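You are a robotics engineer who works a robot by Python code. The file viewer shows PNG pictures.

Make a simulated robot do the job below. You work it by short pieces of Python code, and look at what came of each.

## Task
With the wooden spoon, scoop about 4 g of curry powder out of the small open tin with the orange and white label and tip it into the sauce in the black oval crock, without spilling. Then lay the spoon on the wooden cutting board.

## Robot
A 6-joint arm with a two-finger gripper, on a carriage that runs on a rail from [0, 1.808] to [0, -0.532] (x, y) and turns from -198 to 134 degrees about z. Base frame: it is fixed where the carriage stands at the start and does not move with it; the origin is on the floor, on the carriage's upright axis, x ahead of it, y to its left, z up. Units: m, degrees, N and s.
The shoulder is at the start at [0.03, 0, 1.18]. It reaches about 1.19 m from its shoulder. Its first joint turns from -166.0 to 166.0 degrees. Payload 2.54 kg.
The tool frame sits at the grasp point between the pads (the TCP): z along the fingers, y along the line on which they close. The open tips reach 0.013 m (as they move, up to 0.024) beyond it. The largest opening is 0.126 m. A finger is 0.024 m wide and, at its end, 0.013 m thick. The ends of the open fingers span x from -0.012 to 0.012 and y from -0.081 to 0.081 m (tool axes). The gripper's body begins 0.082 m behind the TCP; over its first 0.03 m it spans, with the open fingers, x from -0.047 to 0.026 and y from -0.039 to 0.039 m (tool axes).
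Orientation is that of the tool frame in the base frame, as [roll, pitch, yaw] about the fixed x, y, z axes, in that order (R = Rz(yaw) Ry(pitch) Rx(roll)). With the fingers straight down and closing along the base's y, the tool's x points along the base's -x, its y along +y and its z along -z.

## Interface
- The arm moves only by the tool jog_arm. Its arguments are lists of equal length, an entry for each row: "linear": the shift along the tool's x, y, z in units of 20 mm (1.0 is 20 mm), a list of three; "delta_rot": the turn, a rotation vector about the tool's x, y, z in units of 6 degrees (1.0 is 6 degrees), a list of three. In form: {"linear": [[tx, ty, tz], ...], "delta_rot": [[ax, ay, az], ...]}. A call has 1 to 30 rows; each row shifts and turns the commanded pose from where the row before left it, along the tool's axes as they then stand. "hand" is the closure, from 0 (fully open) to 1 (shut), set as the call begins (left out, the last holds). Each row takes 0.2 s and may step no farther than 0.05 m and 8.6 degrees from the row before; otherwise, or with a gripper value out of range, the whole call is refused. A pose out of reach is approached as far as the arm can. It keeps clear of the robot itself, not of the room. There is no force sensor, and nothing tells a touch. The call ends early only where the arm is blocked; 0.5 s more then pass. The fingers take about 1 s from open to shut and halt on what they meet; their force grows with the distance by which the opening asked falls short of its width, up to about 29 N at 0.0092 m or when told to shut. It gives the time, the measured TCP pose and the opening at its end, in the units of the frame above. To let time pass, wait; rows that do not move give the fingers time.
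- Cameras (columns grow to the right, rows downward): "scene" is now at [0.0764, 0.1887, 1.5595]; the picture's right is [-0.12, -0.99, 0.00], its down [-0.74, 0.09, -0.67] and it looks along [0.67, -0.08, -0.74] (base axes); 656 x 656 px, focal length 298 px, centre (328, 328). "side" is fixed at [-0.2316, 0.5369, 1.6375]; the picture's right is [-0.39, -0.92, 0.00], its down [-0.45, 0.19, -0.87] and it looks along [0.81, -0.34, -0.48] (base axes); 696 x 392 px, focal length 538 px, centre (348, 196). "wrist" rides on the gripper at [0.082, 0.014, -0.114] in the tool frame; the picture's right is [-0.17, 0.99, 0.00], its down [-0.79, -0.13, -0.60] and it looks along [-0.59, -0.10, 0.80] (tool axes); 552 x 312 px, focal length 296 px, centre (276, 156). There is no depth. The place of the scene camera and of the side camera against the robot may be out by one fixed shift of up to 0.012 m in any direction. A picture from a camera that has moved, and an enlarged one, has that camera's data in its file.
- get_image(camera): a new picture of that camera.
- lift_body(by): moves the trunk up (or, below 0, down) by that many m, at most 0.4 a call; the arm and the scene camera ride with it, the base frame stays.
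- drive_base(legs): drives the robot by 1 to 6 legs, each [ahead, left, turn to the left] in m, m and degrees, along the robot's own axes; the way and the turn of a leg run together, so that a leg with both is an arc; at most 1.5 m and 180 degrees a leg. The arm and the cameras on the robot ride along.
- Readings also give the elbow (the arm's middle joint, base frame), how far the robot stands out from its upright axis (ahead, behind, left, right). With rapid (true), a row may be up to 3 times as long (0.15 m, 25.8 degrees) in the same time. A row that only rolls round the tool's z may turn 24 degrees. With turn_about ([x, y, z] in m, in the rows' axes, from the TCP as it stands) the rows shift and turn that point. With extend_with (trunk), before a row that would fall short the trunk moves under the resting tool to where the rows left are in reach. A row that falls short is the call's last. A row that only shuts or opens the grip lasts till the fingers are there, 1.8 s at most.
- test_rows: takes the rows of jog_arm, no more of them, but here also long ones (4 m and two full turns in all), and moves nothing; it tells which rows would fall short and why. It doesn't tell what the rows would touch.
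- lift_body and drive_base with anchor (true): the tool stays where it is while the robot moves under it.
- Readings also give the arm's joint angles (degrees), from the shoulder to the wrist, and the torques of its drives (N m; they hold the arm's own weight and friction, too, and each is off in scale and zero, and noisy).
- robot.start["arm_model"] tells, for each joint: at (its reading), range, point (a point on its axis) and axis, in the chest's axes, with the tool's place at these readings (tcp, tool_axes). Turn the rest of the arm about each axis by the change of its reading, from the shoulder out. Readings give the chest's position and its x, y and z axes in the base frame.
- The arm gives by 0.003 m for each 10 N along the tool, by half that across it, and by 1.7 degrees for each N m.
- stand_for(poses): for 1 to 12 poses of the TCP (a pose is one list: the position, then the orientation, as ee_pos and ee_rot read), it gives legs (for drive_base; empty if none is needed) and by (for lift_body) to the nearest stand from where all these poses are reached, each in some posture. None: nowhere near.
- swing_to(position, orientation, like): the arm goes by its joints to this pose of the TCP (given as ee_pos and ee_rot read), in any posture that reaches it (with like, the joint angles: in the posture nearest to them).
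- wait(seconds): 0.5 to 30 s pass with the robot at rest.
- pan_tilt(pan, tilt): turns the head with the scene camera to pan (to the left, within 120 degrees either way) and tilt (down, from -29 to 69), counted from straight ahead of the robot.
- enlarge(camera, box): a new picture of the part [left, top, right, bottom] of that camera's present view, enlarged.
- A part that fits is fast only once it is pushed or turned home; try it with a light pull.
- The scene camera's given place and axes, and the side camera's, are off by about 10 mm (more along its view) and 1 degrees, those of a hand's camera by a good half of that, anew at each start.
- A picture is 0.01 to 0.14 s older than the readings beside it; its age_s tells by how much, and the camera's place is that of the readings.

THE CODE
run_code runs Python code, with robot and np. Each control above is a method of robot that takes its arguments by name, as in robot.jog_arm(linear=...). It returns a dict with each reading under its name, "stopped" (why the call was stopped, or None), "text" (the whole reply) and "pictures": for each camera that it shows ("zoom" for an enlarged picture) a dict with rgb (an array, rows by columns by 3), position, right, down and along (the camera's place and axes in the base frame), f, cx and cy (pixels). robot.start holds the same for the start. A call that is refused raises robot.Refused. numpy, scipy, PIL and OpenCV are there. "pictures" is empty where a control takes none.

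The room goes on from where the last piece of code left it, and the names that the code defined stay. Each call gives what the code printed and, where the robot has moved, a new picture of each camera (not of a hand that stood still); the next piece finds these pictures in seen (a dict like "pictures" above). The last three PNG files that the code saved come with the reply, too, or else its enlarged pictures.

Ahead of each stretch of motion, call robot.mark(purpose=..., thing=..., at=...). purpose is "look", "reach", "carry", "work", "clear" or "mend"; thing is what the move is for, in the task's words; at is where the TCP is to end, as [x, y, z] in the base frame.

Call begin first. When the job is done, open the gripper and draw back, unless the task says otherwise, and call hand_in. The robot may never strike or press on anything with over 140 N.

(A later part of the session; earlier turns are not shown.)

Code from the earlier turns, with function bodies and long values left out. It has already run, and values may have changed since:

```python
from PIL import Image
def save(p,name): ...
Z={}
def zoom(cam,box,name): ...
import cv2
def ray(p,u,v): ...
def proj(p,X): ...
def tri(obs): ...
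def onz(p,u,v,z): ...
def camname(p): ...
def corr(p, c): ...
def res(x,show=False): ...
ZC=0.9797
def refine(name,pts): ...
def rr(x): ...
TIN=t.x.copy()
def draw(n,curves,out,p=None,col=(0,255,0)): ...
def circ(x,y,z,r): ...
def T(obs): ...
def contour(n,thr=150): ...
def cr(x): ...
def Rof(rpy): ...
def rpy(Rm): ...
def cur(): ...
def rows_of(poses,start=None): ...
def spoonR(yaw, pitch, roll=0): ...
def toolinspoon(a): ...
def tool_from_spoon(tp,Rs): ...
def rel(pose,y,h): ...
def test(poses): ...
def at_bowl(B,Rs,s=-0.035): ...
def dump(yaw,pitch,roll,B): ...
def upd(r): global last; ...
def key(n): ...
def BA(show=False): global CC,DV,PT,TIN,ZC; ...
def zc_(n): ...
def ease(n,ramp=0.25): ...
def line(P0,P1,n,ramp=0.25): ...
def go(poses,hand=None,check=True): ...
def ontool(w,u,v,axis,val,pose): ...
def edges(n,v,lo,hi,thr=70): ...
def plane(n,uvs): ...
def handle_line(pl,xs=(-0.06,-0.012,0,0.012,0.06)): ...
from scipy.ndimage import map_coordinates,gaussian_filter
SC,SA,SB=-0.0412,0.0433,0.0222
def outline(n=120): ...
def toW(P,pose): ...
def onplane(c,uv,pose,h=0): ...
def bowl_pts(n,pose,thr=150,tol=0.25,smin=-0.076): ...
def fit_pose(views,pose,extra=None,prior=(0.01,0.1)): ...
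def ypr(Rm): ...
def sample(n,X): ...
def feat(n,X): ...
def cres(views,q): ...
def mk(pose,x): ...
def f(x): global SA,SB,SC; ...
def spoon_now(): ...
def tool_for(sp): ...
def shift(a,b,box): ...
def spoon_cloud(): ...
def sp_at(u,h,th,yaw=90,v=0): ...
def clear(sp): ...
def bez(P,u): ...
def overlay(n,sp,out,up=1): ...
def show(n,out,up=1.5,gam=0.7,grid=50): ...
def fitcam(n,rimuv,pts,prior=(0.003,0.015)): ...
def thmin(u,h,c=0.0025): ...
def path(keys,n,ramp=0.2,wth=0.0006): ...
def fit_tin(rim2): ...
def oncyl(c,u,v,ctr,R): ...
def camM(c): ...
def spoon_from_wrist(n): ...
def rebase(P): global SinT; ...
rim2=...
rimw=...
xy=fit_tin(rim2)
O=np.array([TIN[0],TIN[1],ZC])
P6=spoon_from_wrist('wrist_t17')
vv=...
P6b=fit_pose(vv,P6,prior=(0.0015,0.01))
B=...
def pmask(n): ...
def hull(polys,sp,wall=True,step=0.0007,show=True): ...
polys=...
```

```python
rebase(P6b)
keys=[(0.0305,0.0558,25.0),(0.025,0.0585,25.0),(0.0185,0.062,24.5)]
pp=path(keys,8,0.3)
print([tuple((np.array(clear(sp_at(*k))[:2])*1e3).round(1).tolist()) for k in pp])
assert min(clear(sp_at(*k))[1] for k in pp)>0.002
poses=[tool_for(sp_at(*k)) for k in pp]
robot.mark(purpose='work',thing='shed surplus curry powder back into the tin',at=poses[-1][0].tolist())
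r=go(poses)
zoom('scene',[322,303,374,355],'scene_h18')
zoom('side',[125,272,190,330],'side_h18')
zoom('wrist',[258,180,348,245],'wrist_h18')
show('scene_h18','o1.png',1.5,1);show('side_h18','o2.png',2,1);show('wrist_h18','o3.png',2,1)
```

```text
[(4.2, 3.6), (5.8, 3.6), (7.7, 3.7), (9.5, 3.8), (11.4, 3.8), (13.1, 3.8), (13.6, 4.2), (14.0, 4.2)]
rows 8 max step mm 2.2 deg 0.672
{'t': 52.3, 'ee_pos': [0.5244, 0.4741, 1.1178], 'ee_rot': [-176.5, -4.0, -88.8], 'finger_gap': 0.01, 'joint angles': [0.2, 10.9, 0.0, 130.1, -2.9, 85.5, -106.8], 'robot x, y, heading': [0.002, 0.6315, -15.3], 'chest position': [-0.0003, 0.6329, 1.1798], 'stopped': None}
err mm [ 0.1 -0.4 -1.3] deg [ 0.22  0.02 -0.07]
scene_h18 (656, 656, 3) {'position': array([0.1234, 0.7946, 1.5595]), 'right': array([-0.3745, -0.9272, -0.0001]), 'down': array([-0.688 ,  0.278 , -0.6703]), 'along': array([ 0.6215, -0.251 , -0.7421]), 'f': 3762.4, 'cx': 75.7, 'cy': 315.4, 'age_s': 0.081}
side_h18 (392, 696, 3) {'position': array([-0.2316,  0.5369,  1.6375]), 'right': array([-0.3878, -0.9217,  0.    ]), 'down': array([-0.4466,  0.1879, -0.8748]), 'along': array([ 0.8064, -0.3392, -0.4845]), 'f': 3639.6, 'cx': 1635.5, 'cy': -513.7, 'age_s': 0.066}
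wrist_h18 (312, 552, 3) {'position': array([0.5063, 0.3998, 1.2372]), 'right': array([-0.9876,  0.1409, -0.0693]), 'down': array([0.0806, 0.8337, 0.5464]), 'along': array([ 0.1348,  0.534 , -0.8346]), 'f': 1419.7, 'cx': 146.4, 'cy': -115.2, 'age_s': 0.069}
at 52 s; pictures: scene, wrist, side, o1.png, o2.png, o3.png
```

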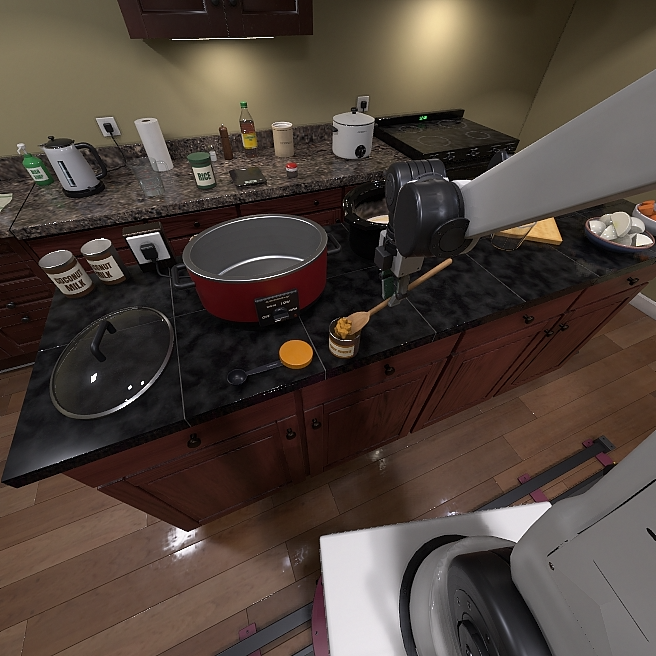

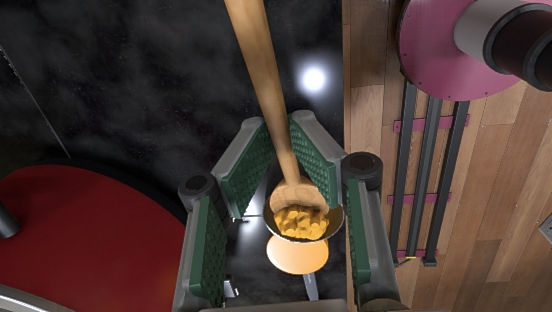

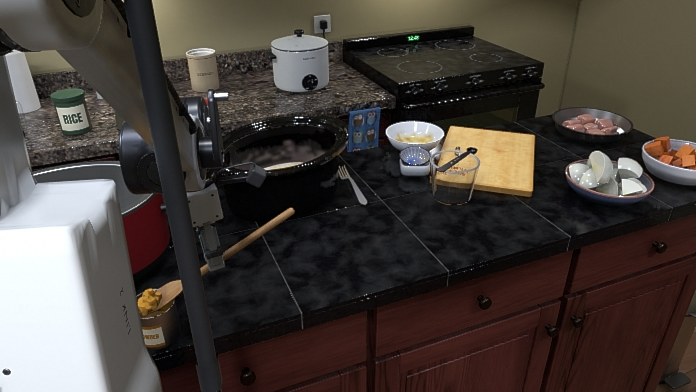

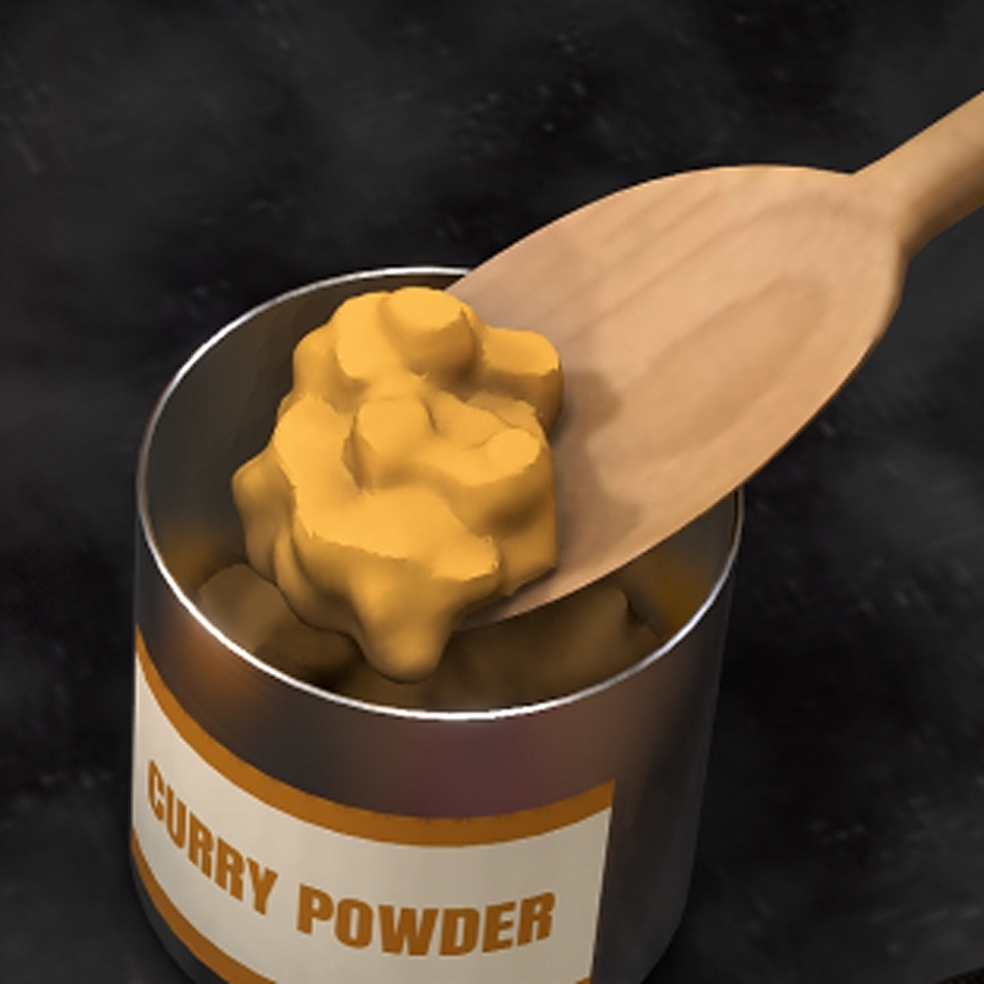

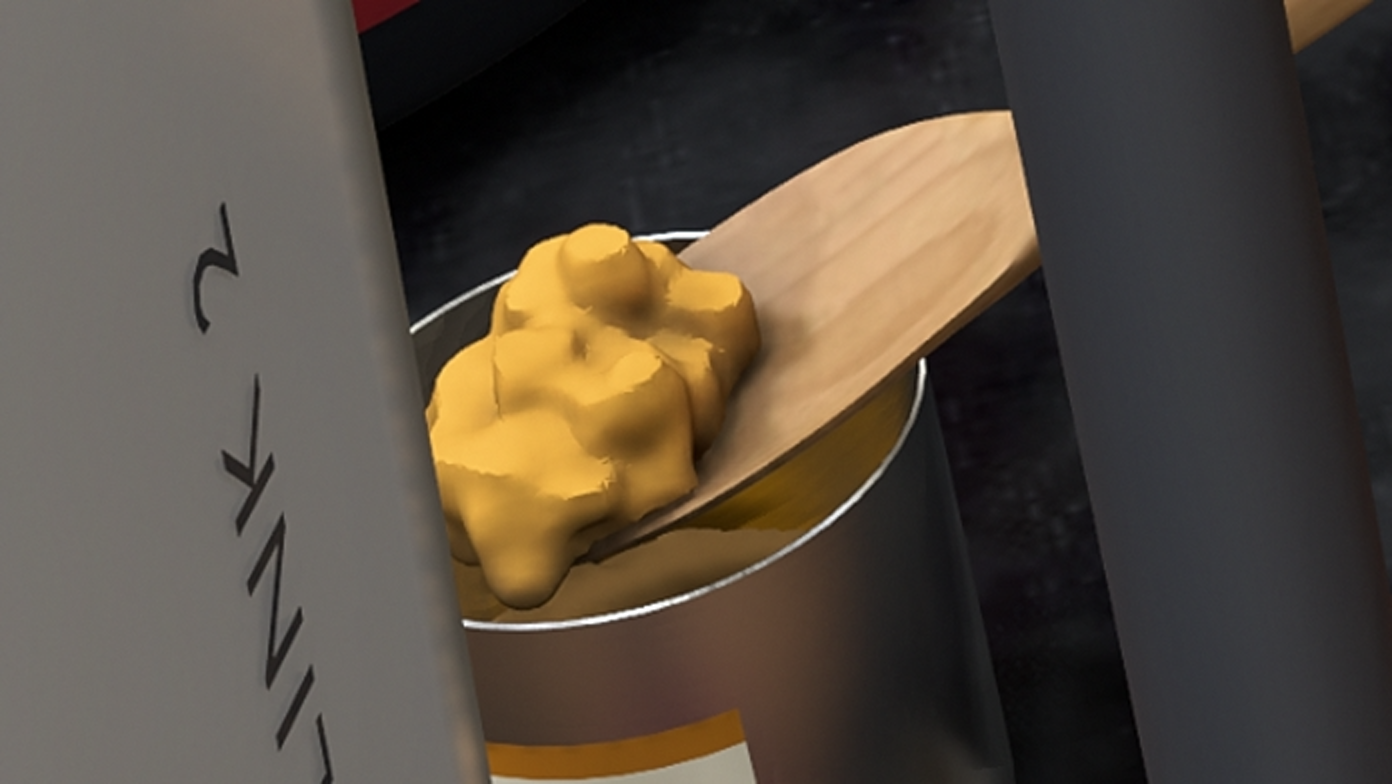

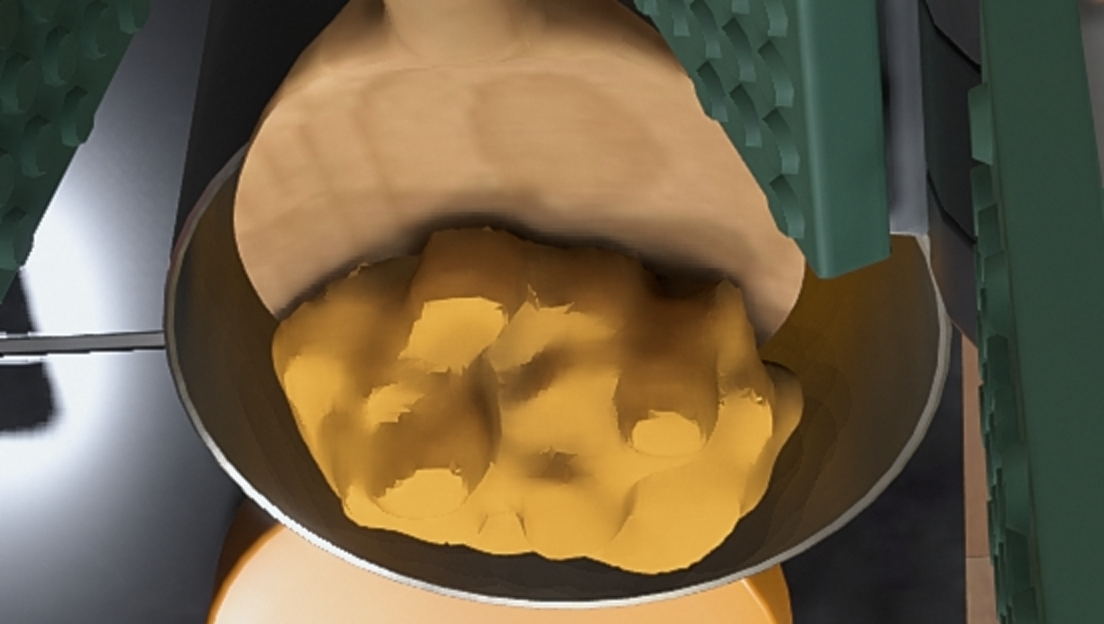

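```python
rimw=np.array([(245,145),(190,225),(167,320),(190,410),(260,500),(370,570),(480,600),(580,604),(700,584),(810,540),(900,460),(946,350),(935,260)])/2
fitcam('wrist_h18',rimw,[])
P7=spoon_from_wrist('wrist_h18')
vv={'scene_h18':np.array([(480,263),(560,217),(660,178),(880,335),(830,400),(750,482),(650,550),(540,607)])/1.5,
'side_h18':np.array([(710,233),(790,183),(870,140),(960,315),(880,378),(790,445),(700,500),(620,540)])/2,
'wrist_h18':np.array([(235,215),(245,265),(272,313),(803,280),(775,335)])/2}
P7=fit_pose(vv,P7,prior=(0.0015,0.01));print(P7[0]-O,ypr(P7[1]),spoon_now()[0]-O)
def toS(X,sp): return (np.asarray(X)-sp[0])@sp[1]
BB=[((427,308),(597,241),(425,490)),((520,352),(712,290),(455,325)),((510,450),(632,372),(668,433)),((478,555),(590,477),(745,420)),((392,415),(535,345),(570,520)),((405,660),(523,585),(790,390))]
for a,b,c_ in BB:
    X,e=T([('scene_h18',a[0]/1.5,a[1]/1.5),('side_h18',b[0]/2,b[1]/2),('wrist_h18',c_[0]/2,c_[1]/2)])
    X2,e2=T([('scene_h18',a[0]/1.5,a[1]/1.5),('side_h18',b[0]/2,b[1]/2)])
    print((toS(X,P7)*1e3).round(1),(np.array(e)*1e3).round(1),(toS(X2,P7)*1e3).round(1),(np.array(e2)*1e3).round(1))
def sweep(ref,others,sp,poly,up,dn=0.0005):
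    c=zc_(ref);m=np.zeros((2000,2000),np.uint8);cv2.fillPoly(m,[np.array(poly,np.int32)],1)
    P=np.array(poly)/up;x0,y0=P.min(0)-8;x1,y1=P.max(0)+8
    U,Vv=np.meshgrid(np.arange(x0,x1,1.5),np.arange(y0,y1,1.5));M=m[(Vv*up).astype(int),(U*up).astype(int)]>0
    ns=np.arange(-0.007,0.026,dn);uv=np.stack([U.ravel(),Vv.ravel()],1);cost=[];XS=[]
    for n_ in ns:
        S=onplane(c,uv,sp,n_);X=toW(S,sp).reshape(U.shape+(3,));XS.append(S.reshape(U.shape+(3,)))
        a=sample(ref,X);fa=np.log(a[...,1]+10);cs=[]
        for o in others:
            b=sample(o,X);fb=np.log(b[...,1]+10)
            cs.append(np.minimum(abs(fb-fa-OFF[o.split('_')[0]]),0.25)+1.0*np.minimum(abs(a[...,2]/(a[...,0]+5)-b[...,2]/(b[...,0]+5)),0.15)+3*np.minimum(np.hypot(*(np.array(np.gradient(gaussian_filter(fa-fb,1))))),0.05))
        cost.append(gaussian_filter(np.mean(cs,0)*M,1.5))
    Cv=np.stack(cost,-1);K=len(ns);pen=np.minimum(abs(np.arange(K)[:,None]-np.arange(K))*0.08,1.2);tot=0
    for ax_ in (0,1):
        for fl in (1,-1):
            A=np.moveaxis(Cv,ax_,0)[::fl].copy()
            for i in range(1,len(A)):
                pr=(A[i-1][:,None,:]+pen[None]).min(2);A[i]+=pr-pr.min(1,keepdims=True)
            tot=tot+np.moveaxis(A[::fl],0,ax_)
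    k=tot.argmin(-1);return U,Vv,M,ns[k],np.take_along_axis(np.stack(XS,2),k[...,None,None],2)[:,:,0]
OFF={'side':0.06,'wrist':-0.05,'scene':0}
poly18={'scene_h18':([(385,293),(420,286),(465,300),(480,323),(540,333),(560,360),(562,410),(550,440),(558,565),(500,597),(455,625),(435,675),(405,684),(370,665),(352,640),(300,620),(248,560),(232,480),(270,445),(280,405),(294,380),(295,345),(330,318),(350,298)],1.5),
'side_h18':([(562,233),(595,222),(630,235),(665,245),(690,268),(740,275),(758,310),(758,355),(728,400),(718,440),(695,460),(694,490),(640,520),(590,540),(552,595),(520,608),(490,590),(478,562),(440,555),(400,480),(400,420),(425,410),(440,370),(492,338),(497,290),(520,265),(530,245)],2),
'wrist_h18':([(272,340),(285,315),(355,268),(420,253),(432,232),(490,226),(540,240),(630,255),(655,295),(720,280),(740,290),(762,360),(795,370),(803,410),(778,450),(765,495),(740,520),(715,555),(660,574),(590,557),(500,555),(440,542),(360,526),(343,500),(300,430)],2)}
U,Vv,M,N_,S_=sweep('scene_h18',['side_h18'],P7,*poly18['scene_h18'])
im=cv2.applyColorMap(np.clip((N_+0.007)/0.03*255,0,255).astype(np.uint8),cv2.COLORMAP_TURBO)[...,::-1]*M[...,None]
src=Z['scene_h18']['rgb'][Vv.astype(int),U.astype(int)]
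Image.fromarray(cv2.resize(np.hstack([src,im]).astype(np.uint8),None,fx=4,fy=4)).save('o1.png')
print(np.where(M,np.round(N_*1e3),-9).astype(int)[::10,::10])
```

```text
wrist_h18 [-0.0009  0.0009 -0.0009] [0.3322 0.151  0.3357] [ 0.6 -0.5 -0.  -0.5 -0.5  0.9  0.9 -0.2 -1.1  0.1  0.1  0.3 -0.2 -0.3  0.3 -0.3  0.4  0.2  0.4]
rms mm 0.2598879802880705
[0.0002 0.0188 0.0613] [90.4225 24.7921 -0.1317] [0.0002 0.0184 0.0611]
[-30.6 -10.6  16.6] [0.2 0.3 0.1] [-30.7 -10.   17.1] [0.2 0.2]
[-37.2  -6.8   4.2] [0.2 0.2 0.1] [-37.1  -7.2   3.9] [0.2 0.2]
[-29.9  10.5  12.5] [0.1 0.  0. ] [-29.8  10.3  12.3] [0. 0.]
[-20.1  17.3   8.1] [0.1 0.2 0.3] [-20.1  17.3   7.8] [0.1 0.1]
[-20.6   0.8  16.8] [0.4 0.1 0.3] [-20.4  -0.1  16.2] [0.1 0.1]
[-6.7 20.8  1.9] [0.6 0.5 1.1] [-6.4 20.1  1.9] [0. 0.]
[[-9 -9 -9 -9 -9 -9 -9 -9 -9 -9 -9 -9 -9 -9 -9 -9]
 [-9 -9 -9 -9 -9 -9 -9 15 17 17 17 -9 -9 -9 -9 -9]
 [-9 -9 -9 -9 -9 16 16 16 17 17 17 10 -9 -9 -9 -9]
 [-9 -9 -9 -9 13 16 16 16 16 16 16 13  6  4  4 -9]
 [-9 -9 -9 -9 13 17 17 16 15 14 13 11  6  4  4  3]
 [-9 -9 -9 -9 12 15 15 15 15 13 11  6  5  3  3  2]
 [-9 -9 -9 -7 13 -1 -2 15 15 14 11  5  5  3  1 -1]
 [-9 -9 -9 15 15 15 18 17 16 14 11 11 13 13 12 -9]
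 [-9 -9 -3 14 14 14 15 17 16 13 12 12 12 12 12 -9]
 [-9  7  1 15 14 14 13 15 14 13 12 13 13 13 11 -9]
 [-9  5 25 25 13 14 13 14 14 13 11 11 11 11  9 -9]
 [-9  5 25 25 12 13 13 14 14 13 11 10  9  8  4 -9]
 [-9 -9  2 -6 11 13 13 14 14 13 11  9  6  3  2  1]
 [-9 -9  0 -6 10 13 13 14 14 10  9  8  7  3  0 -1]
 [-9 -9 -9 -3 11 11 12 12 12 10  9  7  5  0 -9 -9]
 [-9 -9 -9 -9  2  7  9 10 10 10  6  5 -9 -9 -9 -9]
 [-9 -9 -9 -9 -9 -9  4  7  6  6  3 -9 -9 -9 -9 -9]
 [-9 -9 -9 -9 -9 -9 -9  4  4  4 -9 -9 -9 -9 -9 -9]
 [-9 -9 -9 -9 -9 -9 -9 -9  2  2 -9 -9 -9 -9 -9 -9]]
at 52 s; pictures: o1.png
```

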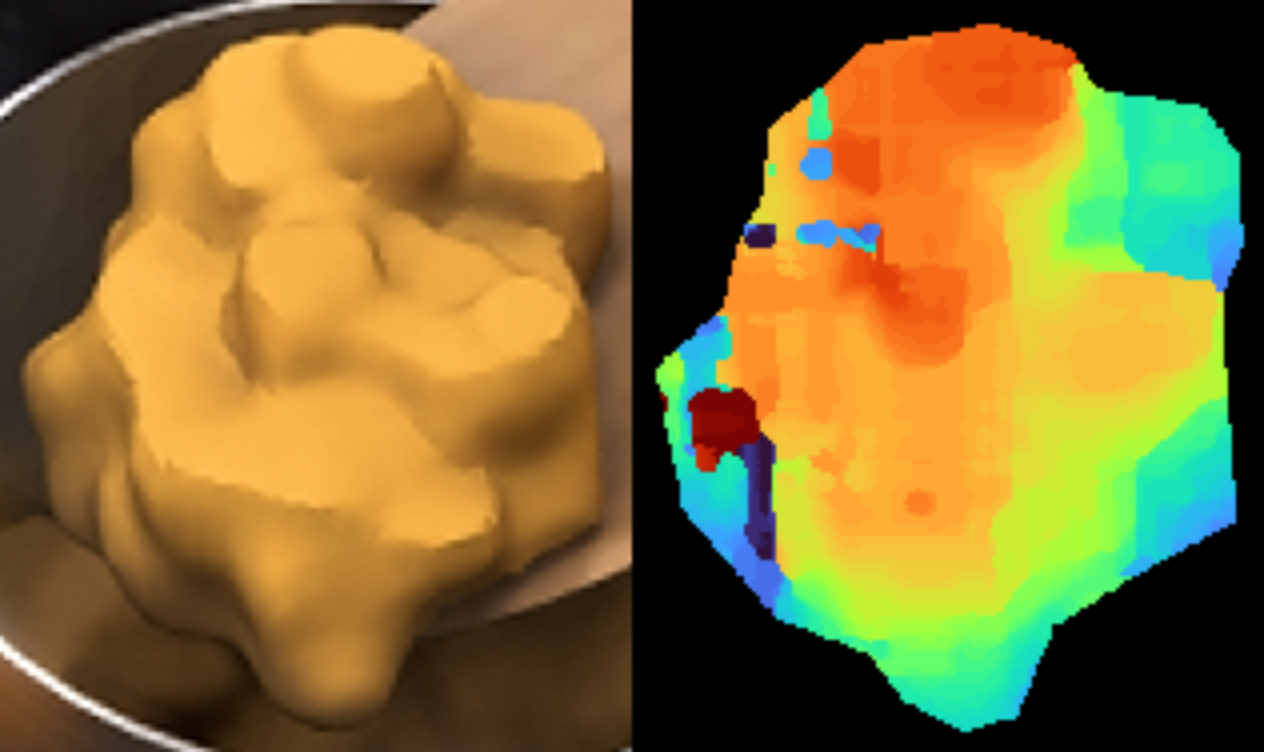

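```python
from scipy.ndimage import median_filter
def volume(polys,ref,sp,U,Vv,N_,step=0.0007,cap=0.019):
    V=hull(polys,sp,wall=False,show=False)
    s_,l_,n_=np.meshgrid(np.arange(-0.085,0.008,step),np.arange(-0.03,0.03,step),np.arange(-0.007,0.028,step),indexing='ij')
    X=toW(np.stack([s_,l_,n_],-1)[V],sp);q=proj(zc_(ref),X);Nm=np.minimum(median_filter(N_,9),cap)
    top=map_coordinates(Nm,[(q[:,1]-Vv[0,0])/1.5,(q[:,0]-U[0,0])/1.5],order=1,mode='nearest')
    W=np.zeros_like(V);W[V]=n_[V]<=top
    th=W.sum(2)*step*1e3;k=5
    print(np.round(th[::k,::k]).astype(int)[(th[::k,::k]>0).any(1)])
    print('skin ml',W.sum()*step**3*1e6,'footprint',(th>1).sum()*step**2*1e6);return W
W=volume(poly18,'scene_h18',P7,U,Vv,N_)
zoom('scene',[329,310,359,342],'scene_hh18');zoom('wrist',[280,200,335,243],'wrist_hh18')
def enh(n,out,up):
    g=Z[n]['rgb'].astype(np.float32)[...,1];g=cv2.resize(g,None,fx=up,fy=up,interpolation=cv2.INTER_CUBIC);g=cv2.GaussianBlur(g,(0,0),1.5)
    e=g+2.5*(g-cv2.GaussianBlur(g,(0,0),14));Image.fromarray(np.clip((e-40)*1.4,0,255).astype(np.uint8)).save(out)
enh('scene_hh18','o1.png',1.6);enh('wrist_hh18','o2.png',2.4);enh('side_h18','o3.png',2.2)
```

```text
hull ml 28.767753 footprint mm2 1697.85
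[[ 0  0  0  0  0  0  4  6  1  0  0  0  0  0  0  0  0  0]
 [ 0  0  0  0  1  6  8 10  8  0  0  0  0  0  0  0  0  0]
 [ 0  0  0  7 13 19 22 11  8  7 11 10  6  0  0  0  0  0]
 [ 0  0  6 12 17 21 22 20 11 13 16 17 14  4  0  0  0  0]
 [ 0  0  6 14 18 20 20 19 16 15 16 16 15  9  0  0  0  0]
 [ 0  0  8 15 18 19 20 20 20 20 17 16 14 12  0  0  0  0]
 [ 0  0  6 12 15 19 20 20 20 20 20 17 15 12  8  0  0  0]
 [ 0  0  7 13 13 13 14 18 20 19 18 16 15 15  8  0  0  0]
 [ 0  0  0  6 10 13 15 17 17 16 16 16 15 14 11  0  0  0]
 [ 0  0  0  3  7 11 15 17 16 16 15 15 15 13 10  0  0  0]
 [ 0  0  0  0  1  4  8 13 15 16 12 13 13 10  0  0  0  0]
 [ 0  0  0  0  0  6  6 10  6  4  6 10  2  0  0  0  0  0]
 [ 0  0  0  0  0  0  1  1  0  0  0  0  0  0  0  0  0  0]]
skin ml 19.274542 footprint 1488.1299999999999
scene_hh18 (656, 656, 3) {'position': array([0.1234, 0.7946, 1.5595]), 'right': array([-0.3745, -0.9272, -0.0001]), 'down': array([-0.688 ,  0.278 , -0.6703]), 'along': array([ 0.6215, -0.251 , -0.7421]), 'f': 4771.8, 'cx': 72.0, 'cy': 360.0, 'age_s': 0.081}
wrist_hh18 (312, 552, 3) {'position': array([0.5063, 0.3998, 1.2372]), 'right': array([-0.9876,  0.1409, -0.0693]), 'down': array([0.0806, 0.8337, 0.5464]), 'along': array([ 0.1348,  0.534 , -0.8346]), 'f': 2146.1, 'cx': 47.4, 'cy': -319.3, 'age_s': 0.069}
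at 52 s; pictures: o1.png, o2.png, o3.png
```

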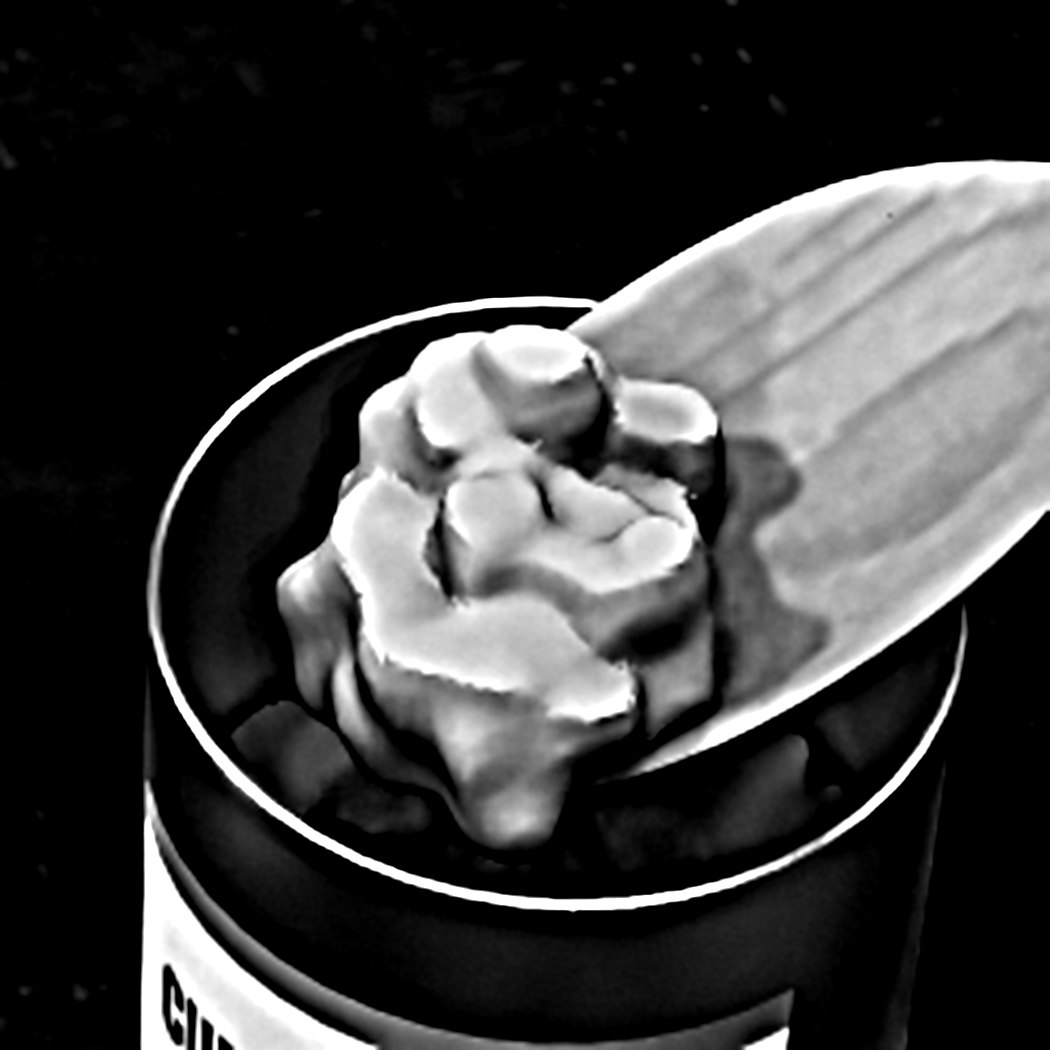

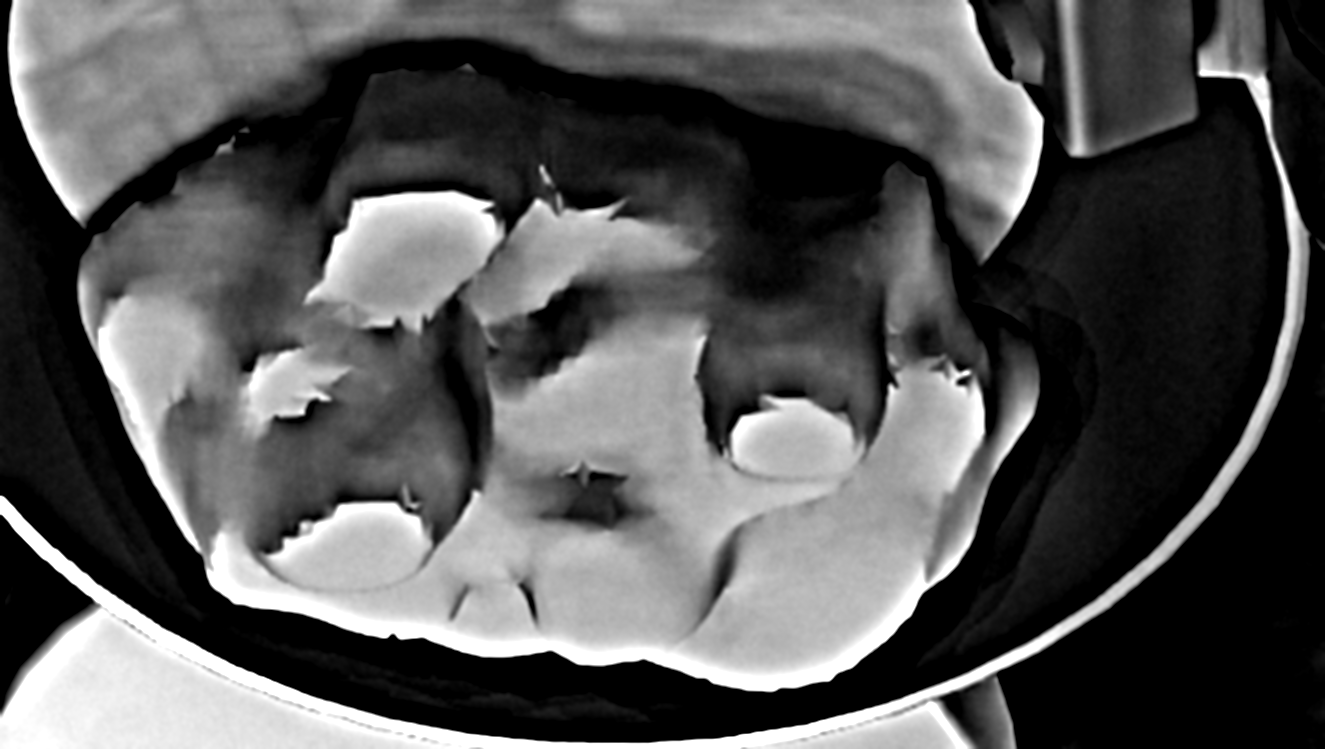

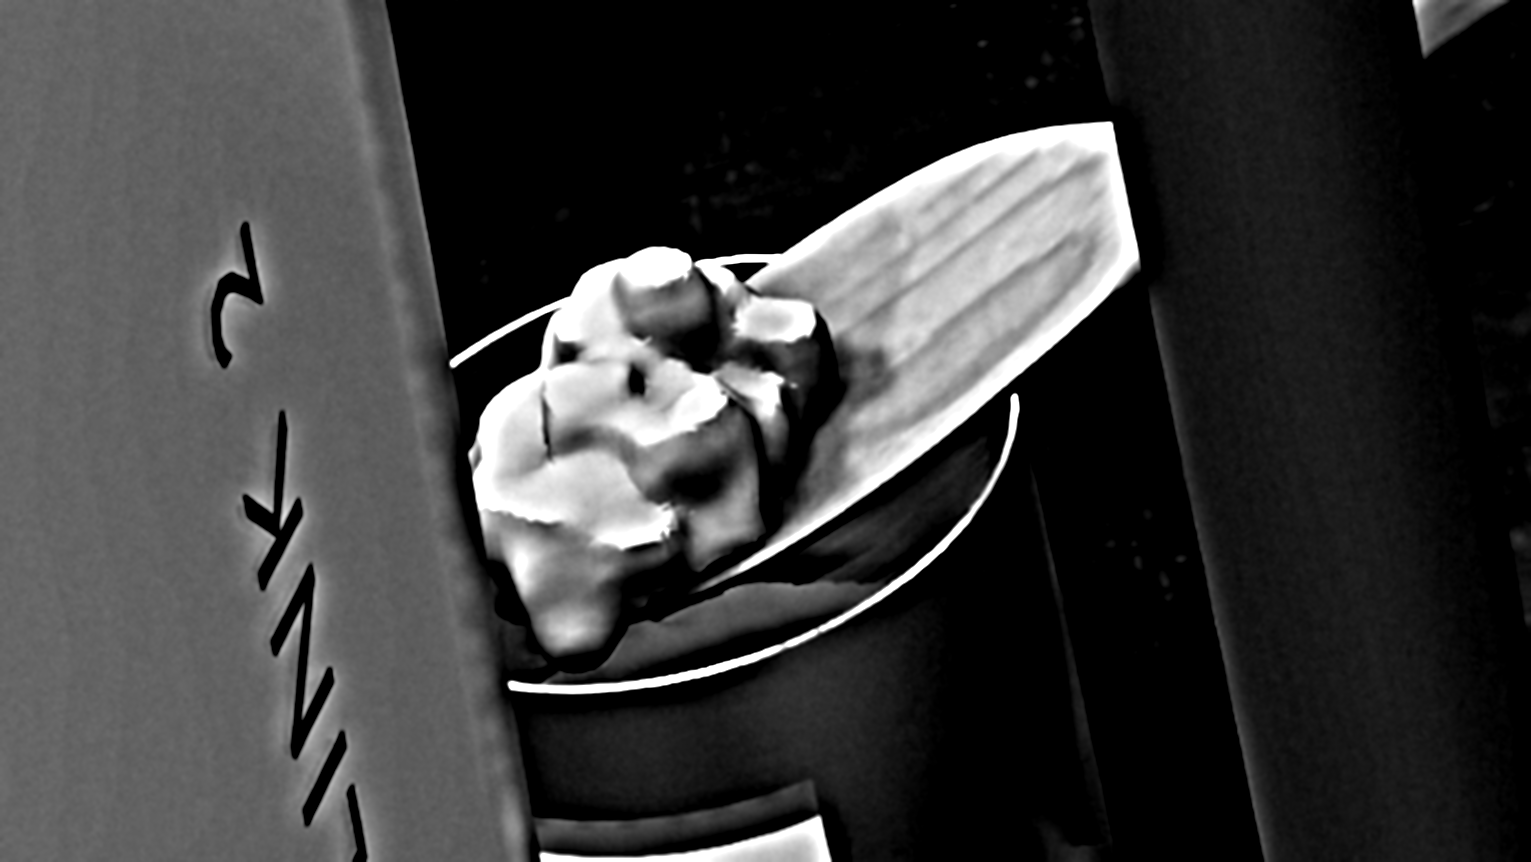

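```python
rebase(P7)
KEY=(0.0188,0.0613,24.8)
def step_to(u,th,n,c=0.0035):
    global KEY
    hs=np.arange(0.02,0.09,0.0005);h=[h for h in hs if clear(sp_at(u,h,th))[1]>c][0]
    pp=[np.array(KEY)+(np.array([u,h,th])-KEY)*e for e in ease(n,0.4)]
    print('to',u,h,th,min(clear(sp_at(*k))[1] for k in pp));KEY=(u,h,th)
    poses=[tool_for(sp_at(*k)) for k in pp]
    robot.mark(purpose='work',thing='shed surplus curry powder back into the tin',at=poses[-1][0].tolist())
    return go(poses)
def look(i):
    zoom('scene',[322,303,374,355],f'scene_h{i}');zoom('side',[125,272,190,330],f'side_h{i}');zoom('wrist',[258,180,348,245],f'wrist_h{i}')
    show(f'scene_h{i}','o1.png',1.5,0.85);show(f'side_h{i}','o2.png',2,0.85);show(f'wrist_h{i}','o3.png',2,0.85)
def zoom(cam,box,name):
    p=robot.enlarge(camera=cam,box=box)['pictures']['zoom'];Z[name]=p;return p
r=step_to(0.015,33,5)
look(19)
```

```text
to 0.015 0.055000000000000035 33 0.003781096755696268
rows 5 max step mm 3.8 deg 2.268
{'t': 53.7, 'ee_pos': [0.524, 0.4819, 1.1296], 'ee_rot': [-176.7, -12.2, -89.2], 'finger_gap': 0.01, 'joint angles': [-4.4, 9.2, 0.0, 129.4, -11.3, 84.4, -101.6], 'robot x, y, heading': [0.002, 0.6315, -15.3], 'chest position': [-0.0003, 0.6331, 1.1798], 'stopped': None}
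err mm [ 0.7 -0.4  0.8] deg [ 0.01 -0.03  0.06]
at 54 s; pictures: scene, wrist, side, o1.png, o2.png, o3.png
```

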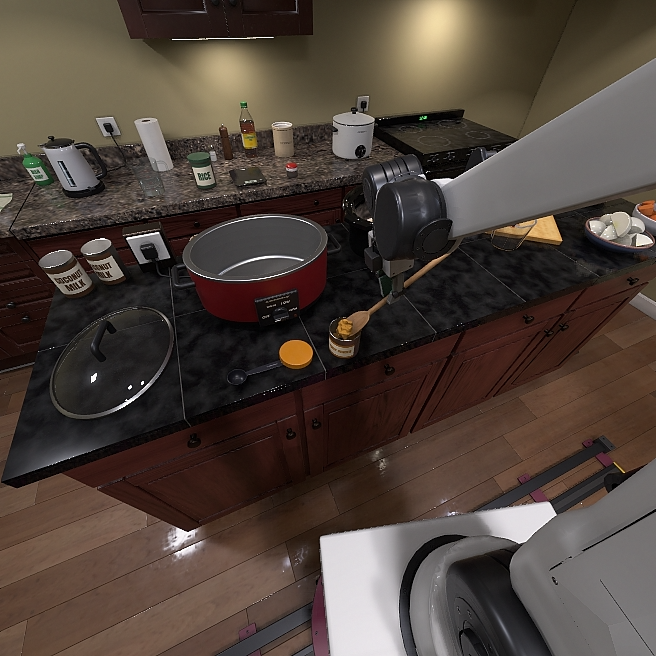

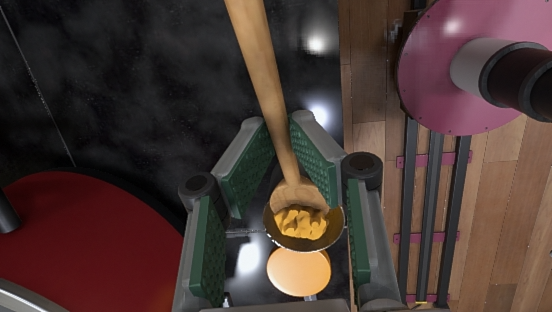

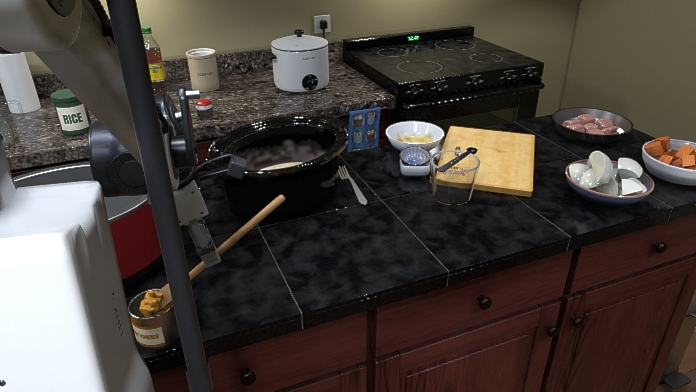

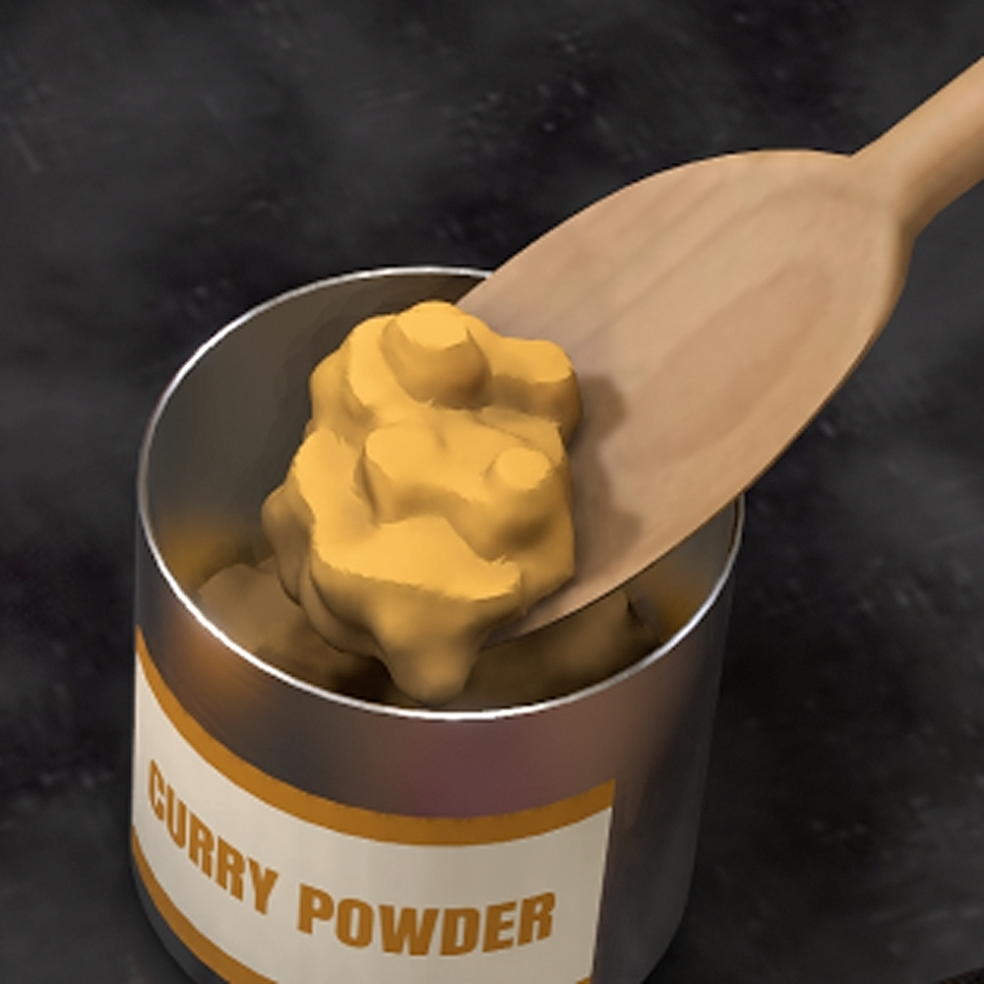

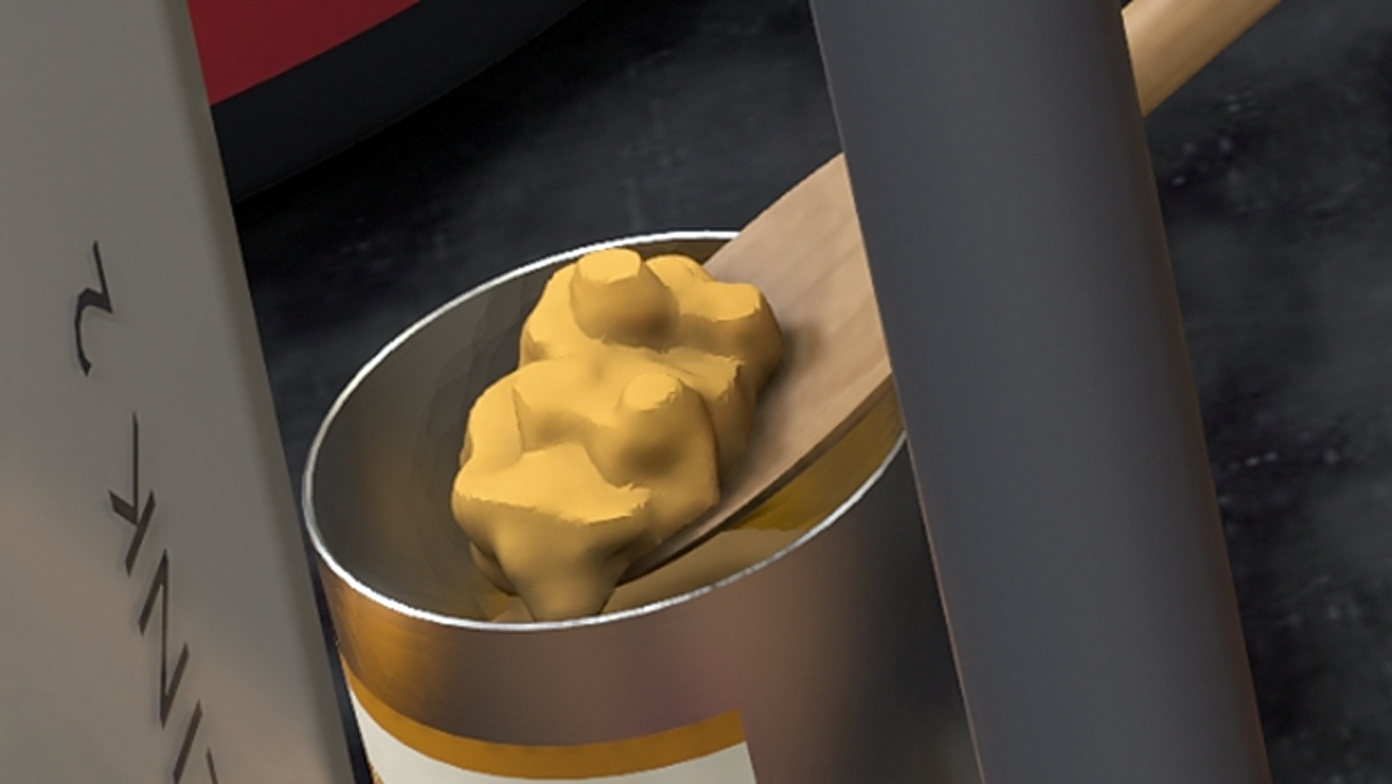

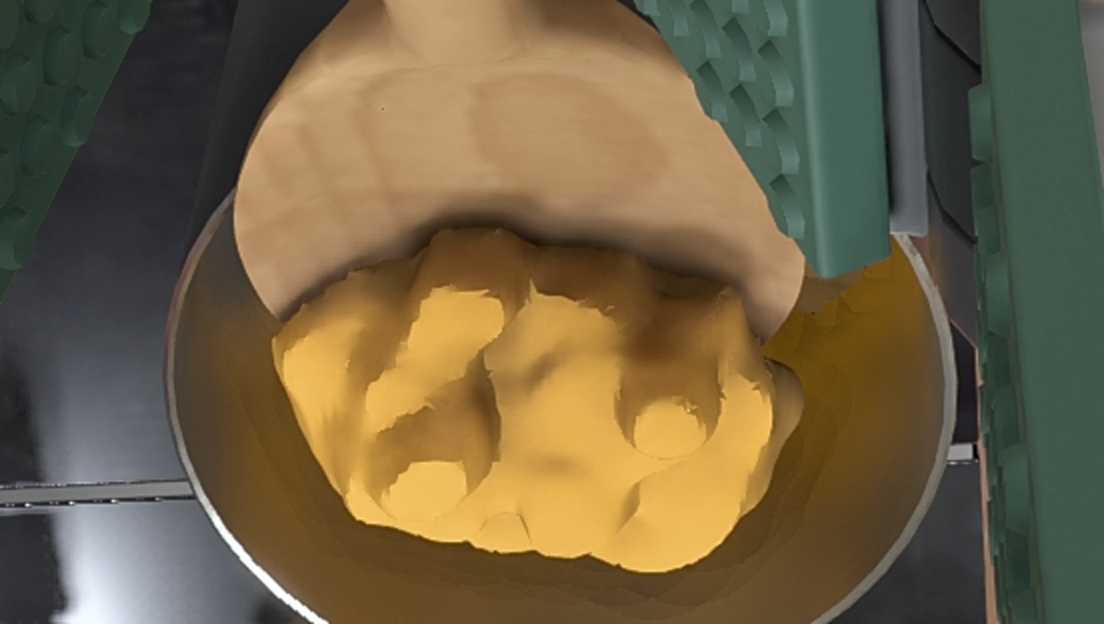

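```python
r=step_to(0.013,41,5)
look(20)
```

```text
to 0.013 0.04750000000000003 41 0.0036616363177543075
rows 5 max step mm 3.92 deg 2.214
{'t': 55.1, 'ee_pos': [0.5223, 0.4939, 1.1368], 'ee_rot': [-176.7, -20.4, -89.2], 'finger_gap': 0.01, 'joint angles': [-9.6, 8.5, 0.0, 130.0, -19.9, 84.5, -96.2], 'robot x, y, heading': [0.002, 0.6315, -15.3], 'chest position': [-0.0004, 0.6331, 1.1798], 'stopped': None}
err mm [-1.  -0.3  0.3] deg [-0.19 -0.13  0.07]
at 55 s; pictures: scene, wrist, side, o1.png, o2.png, o3.png
```

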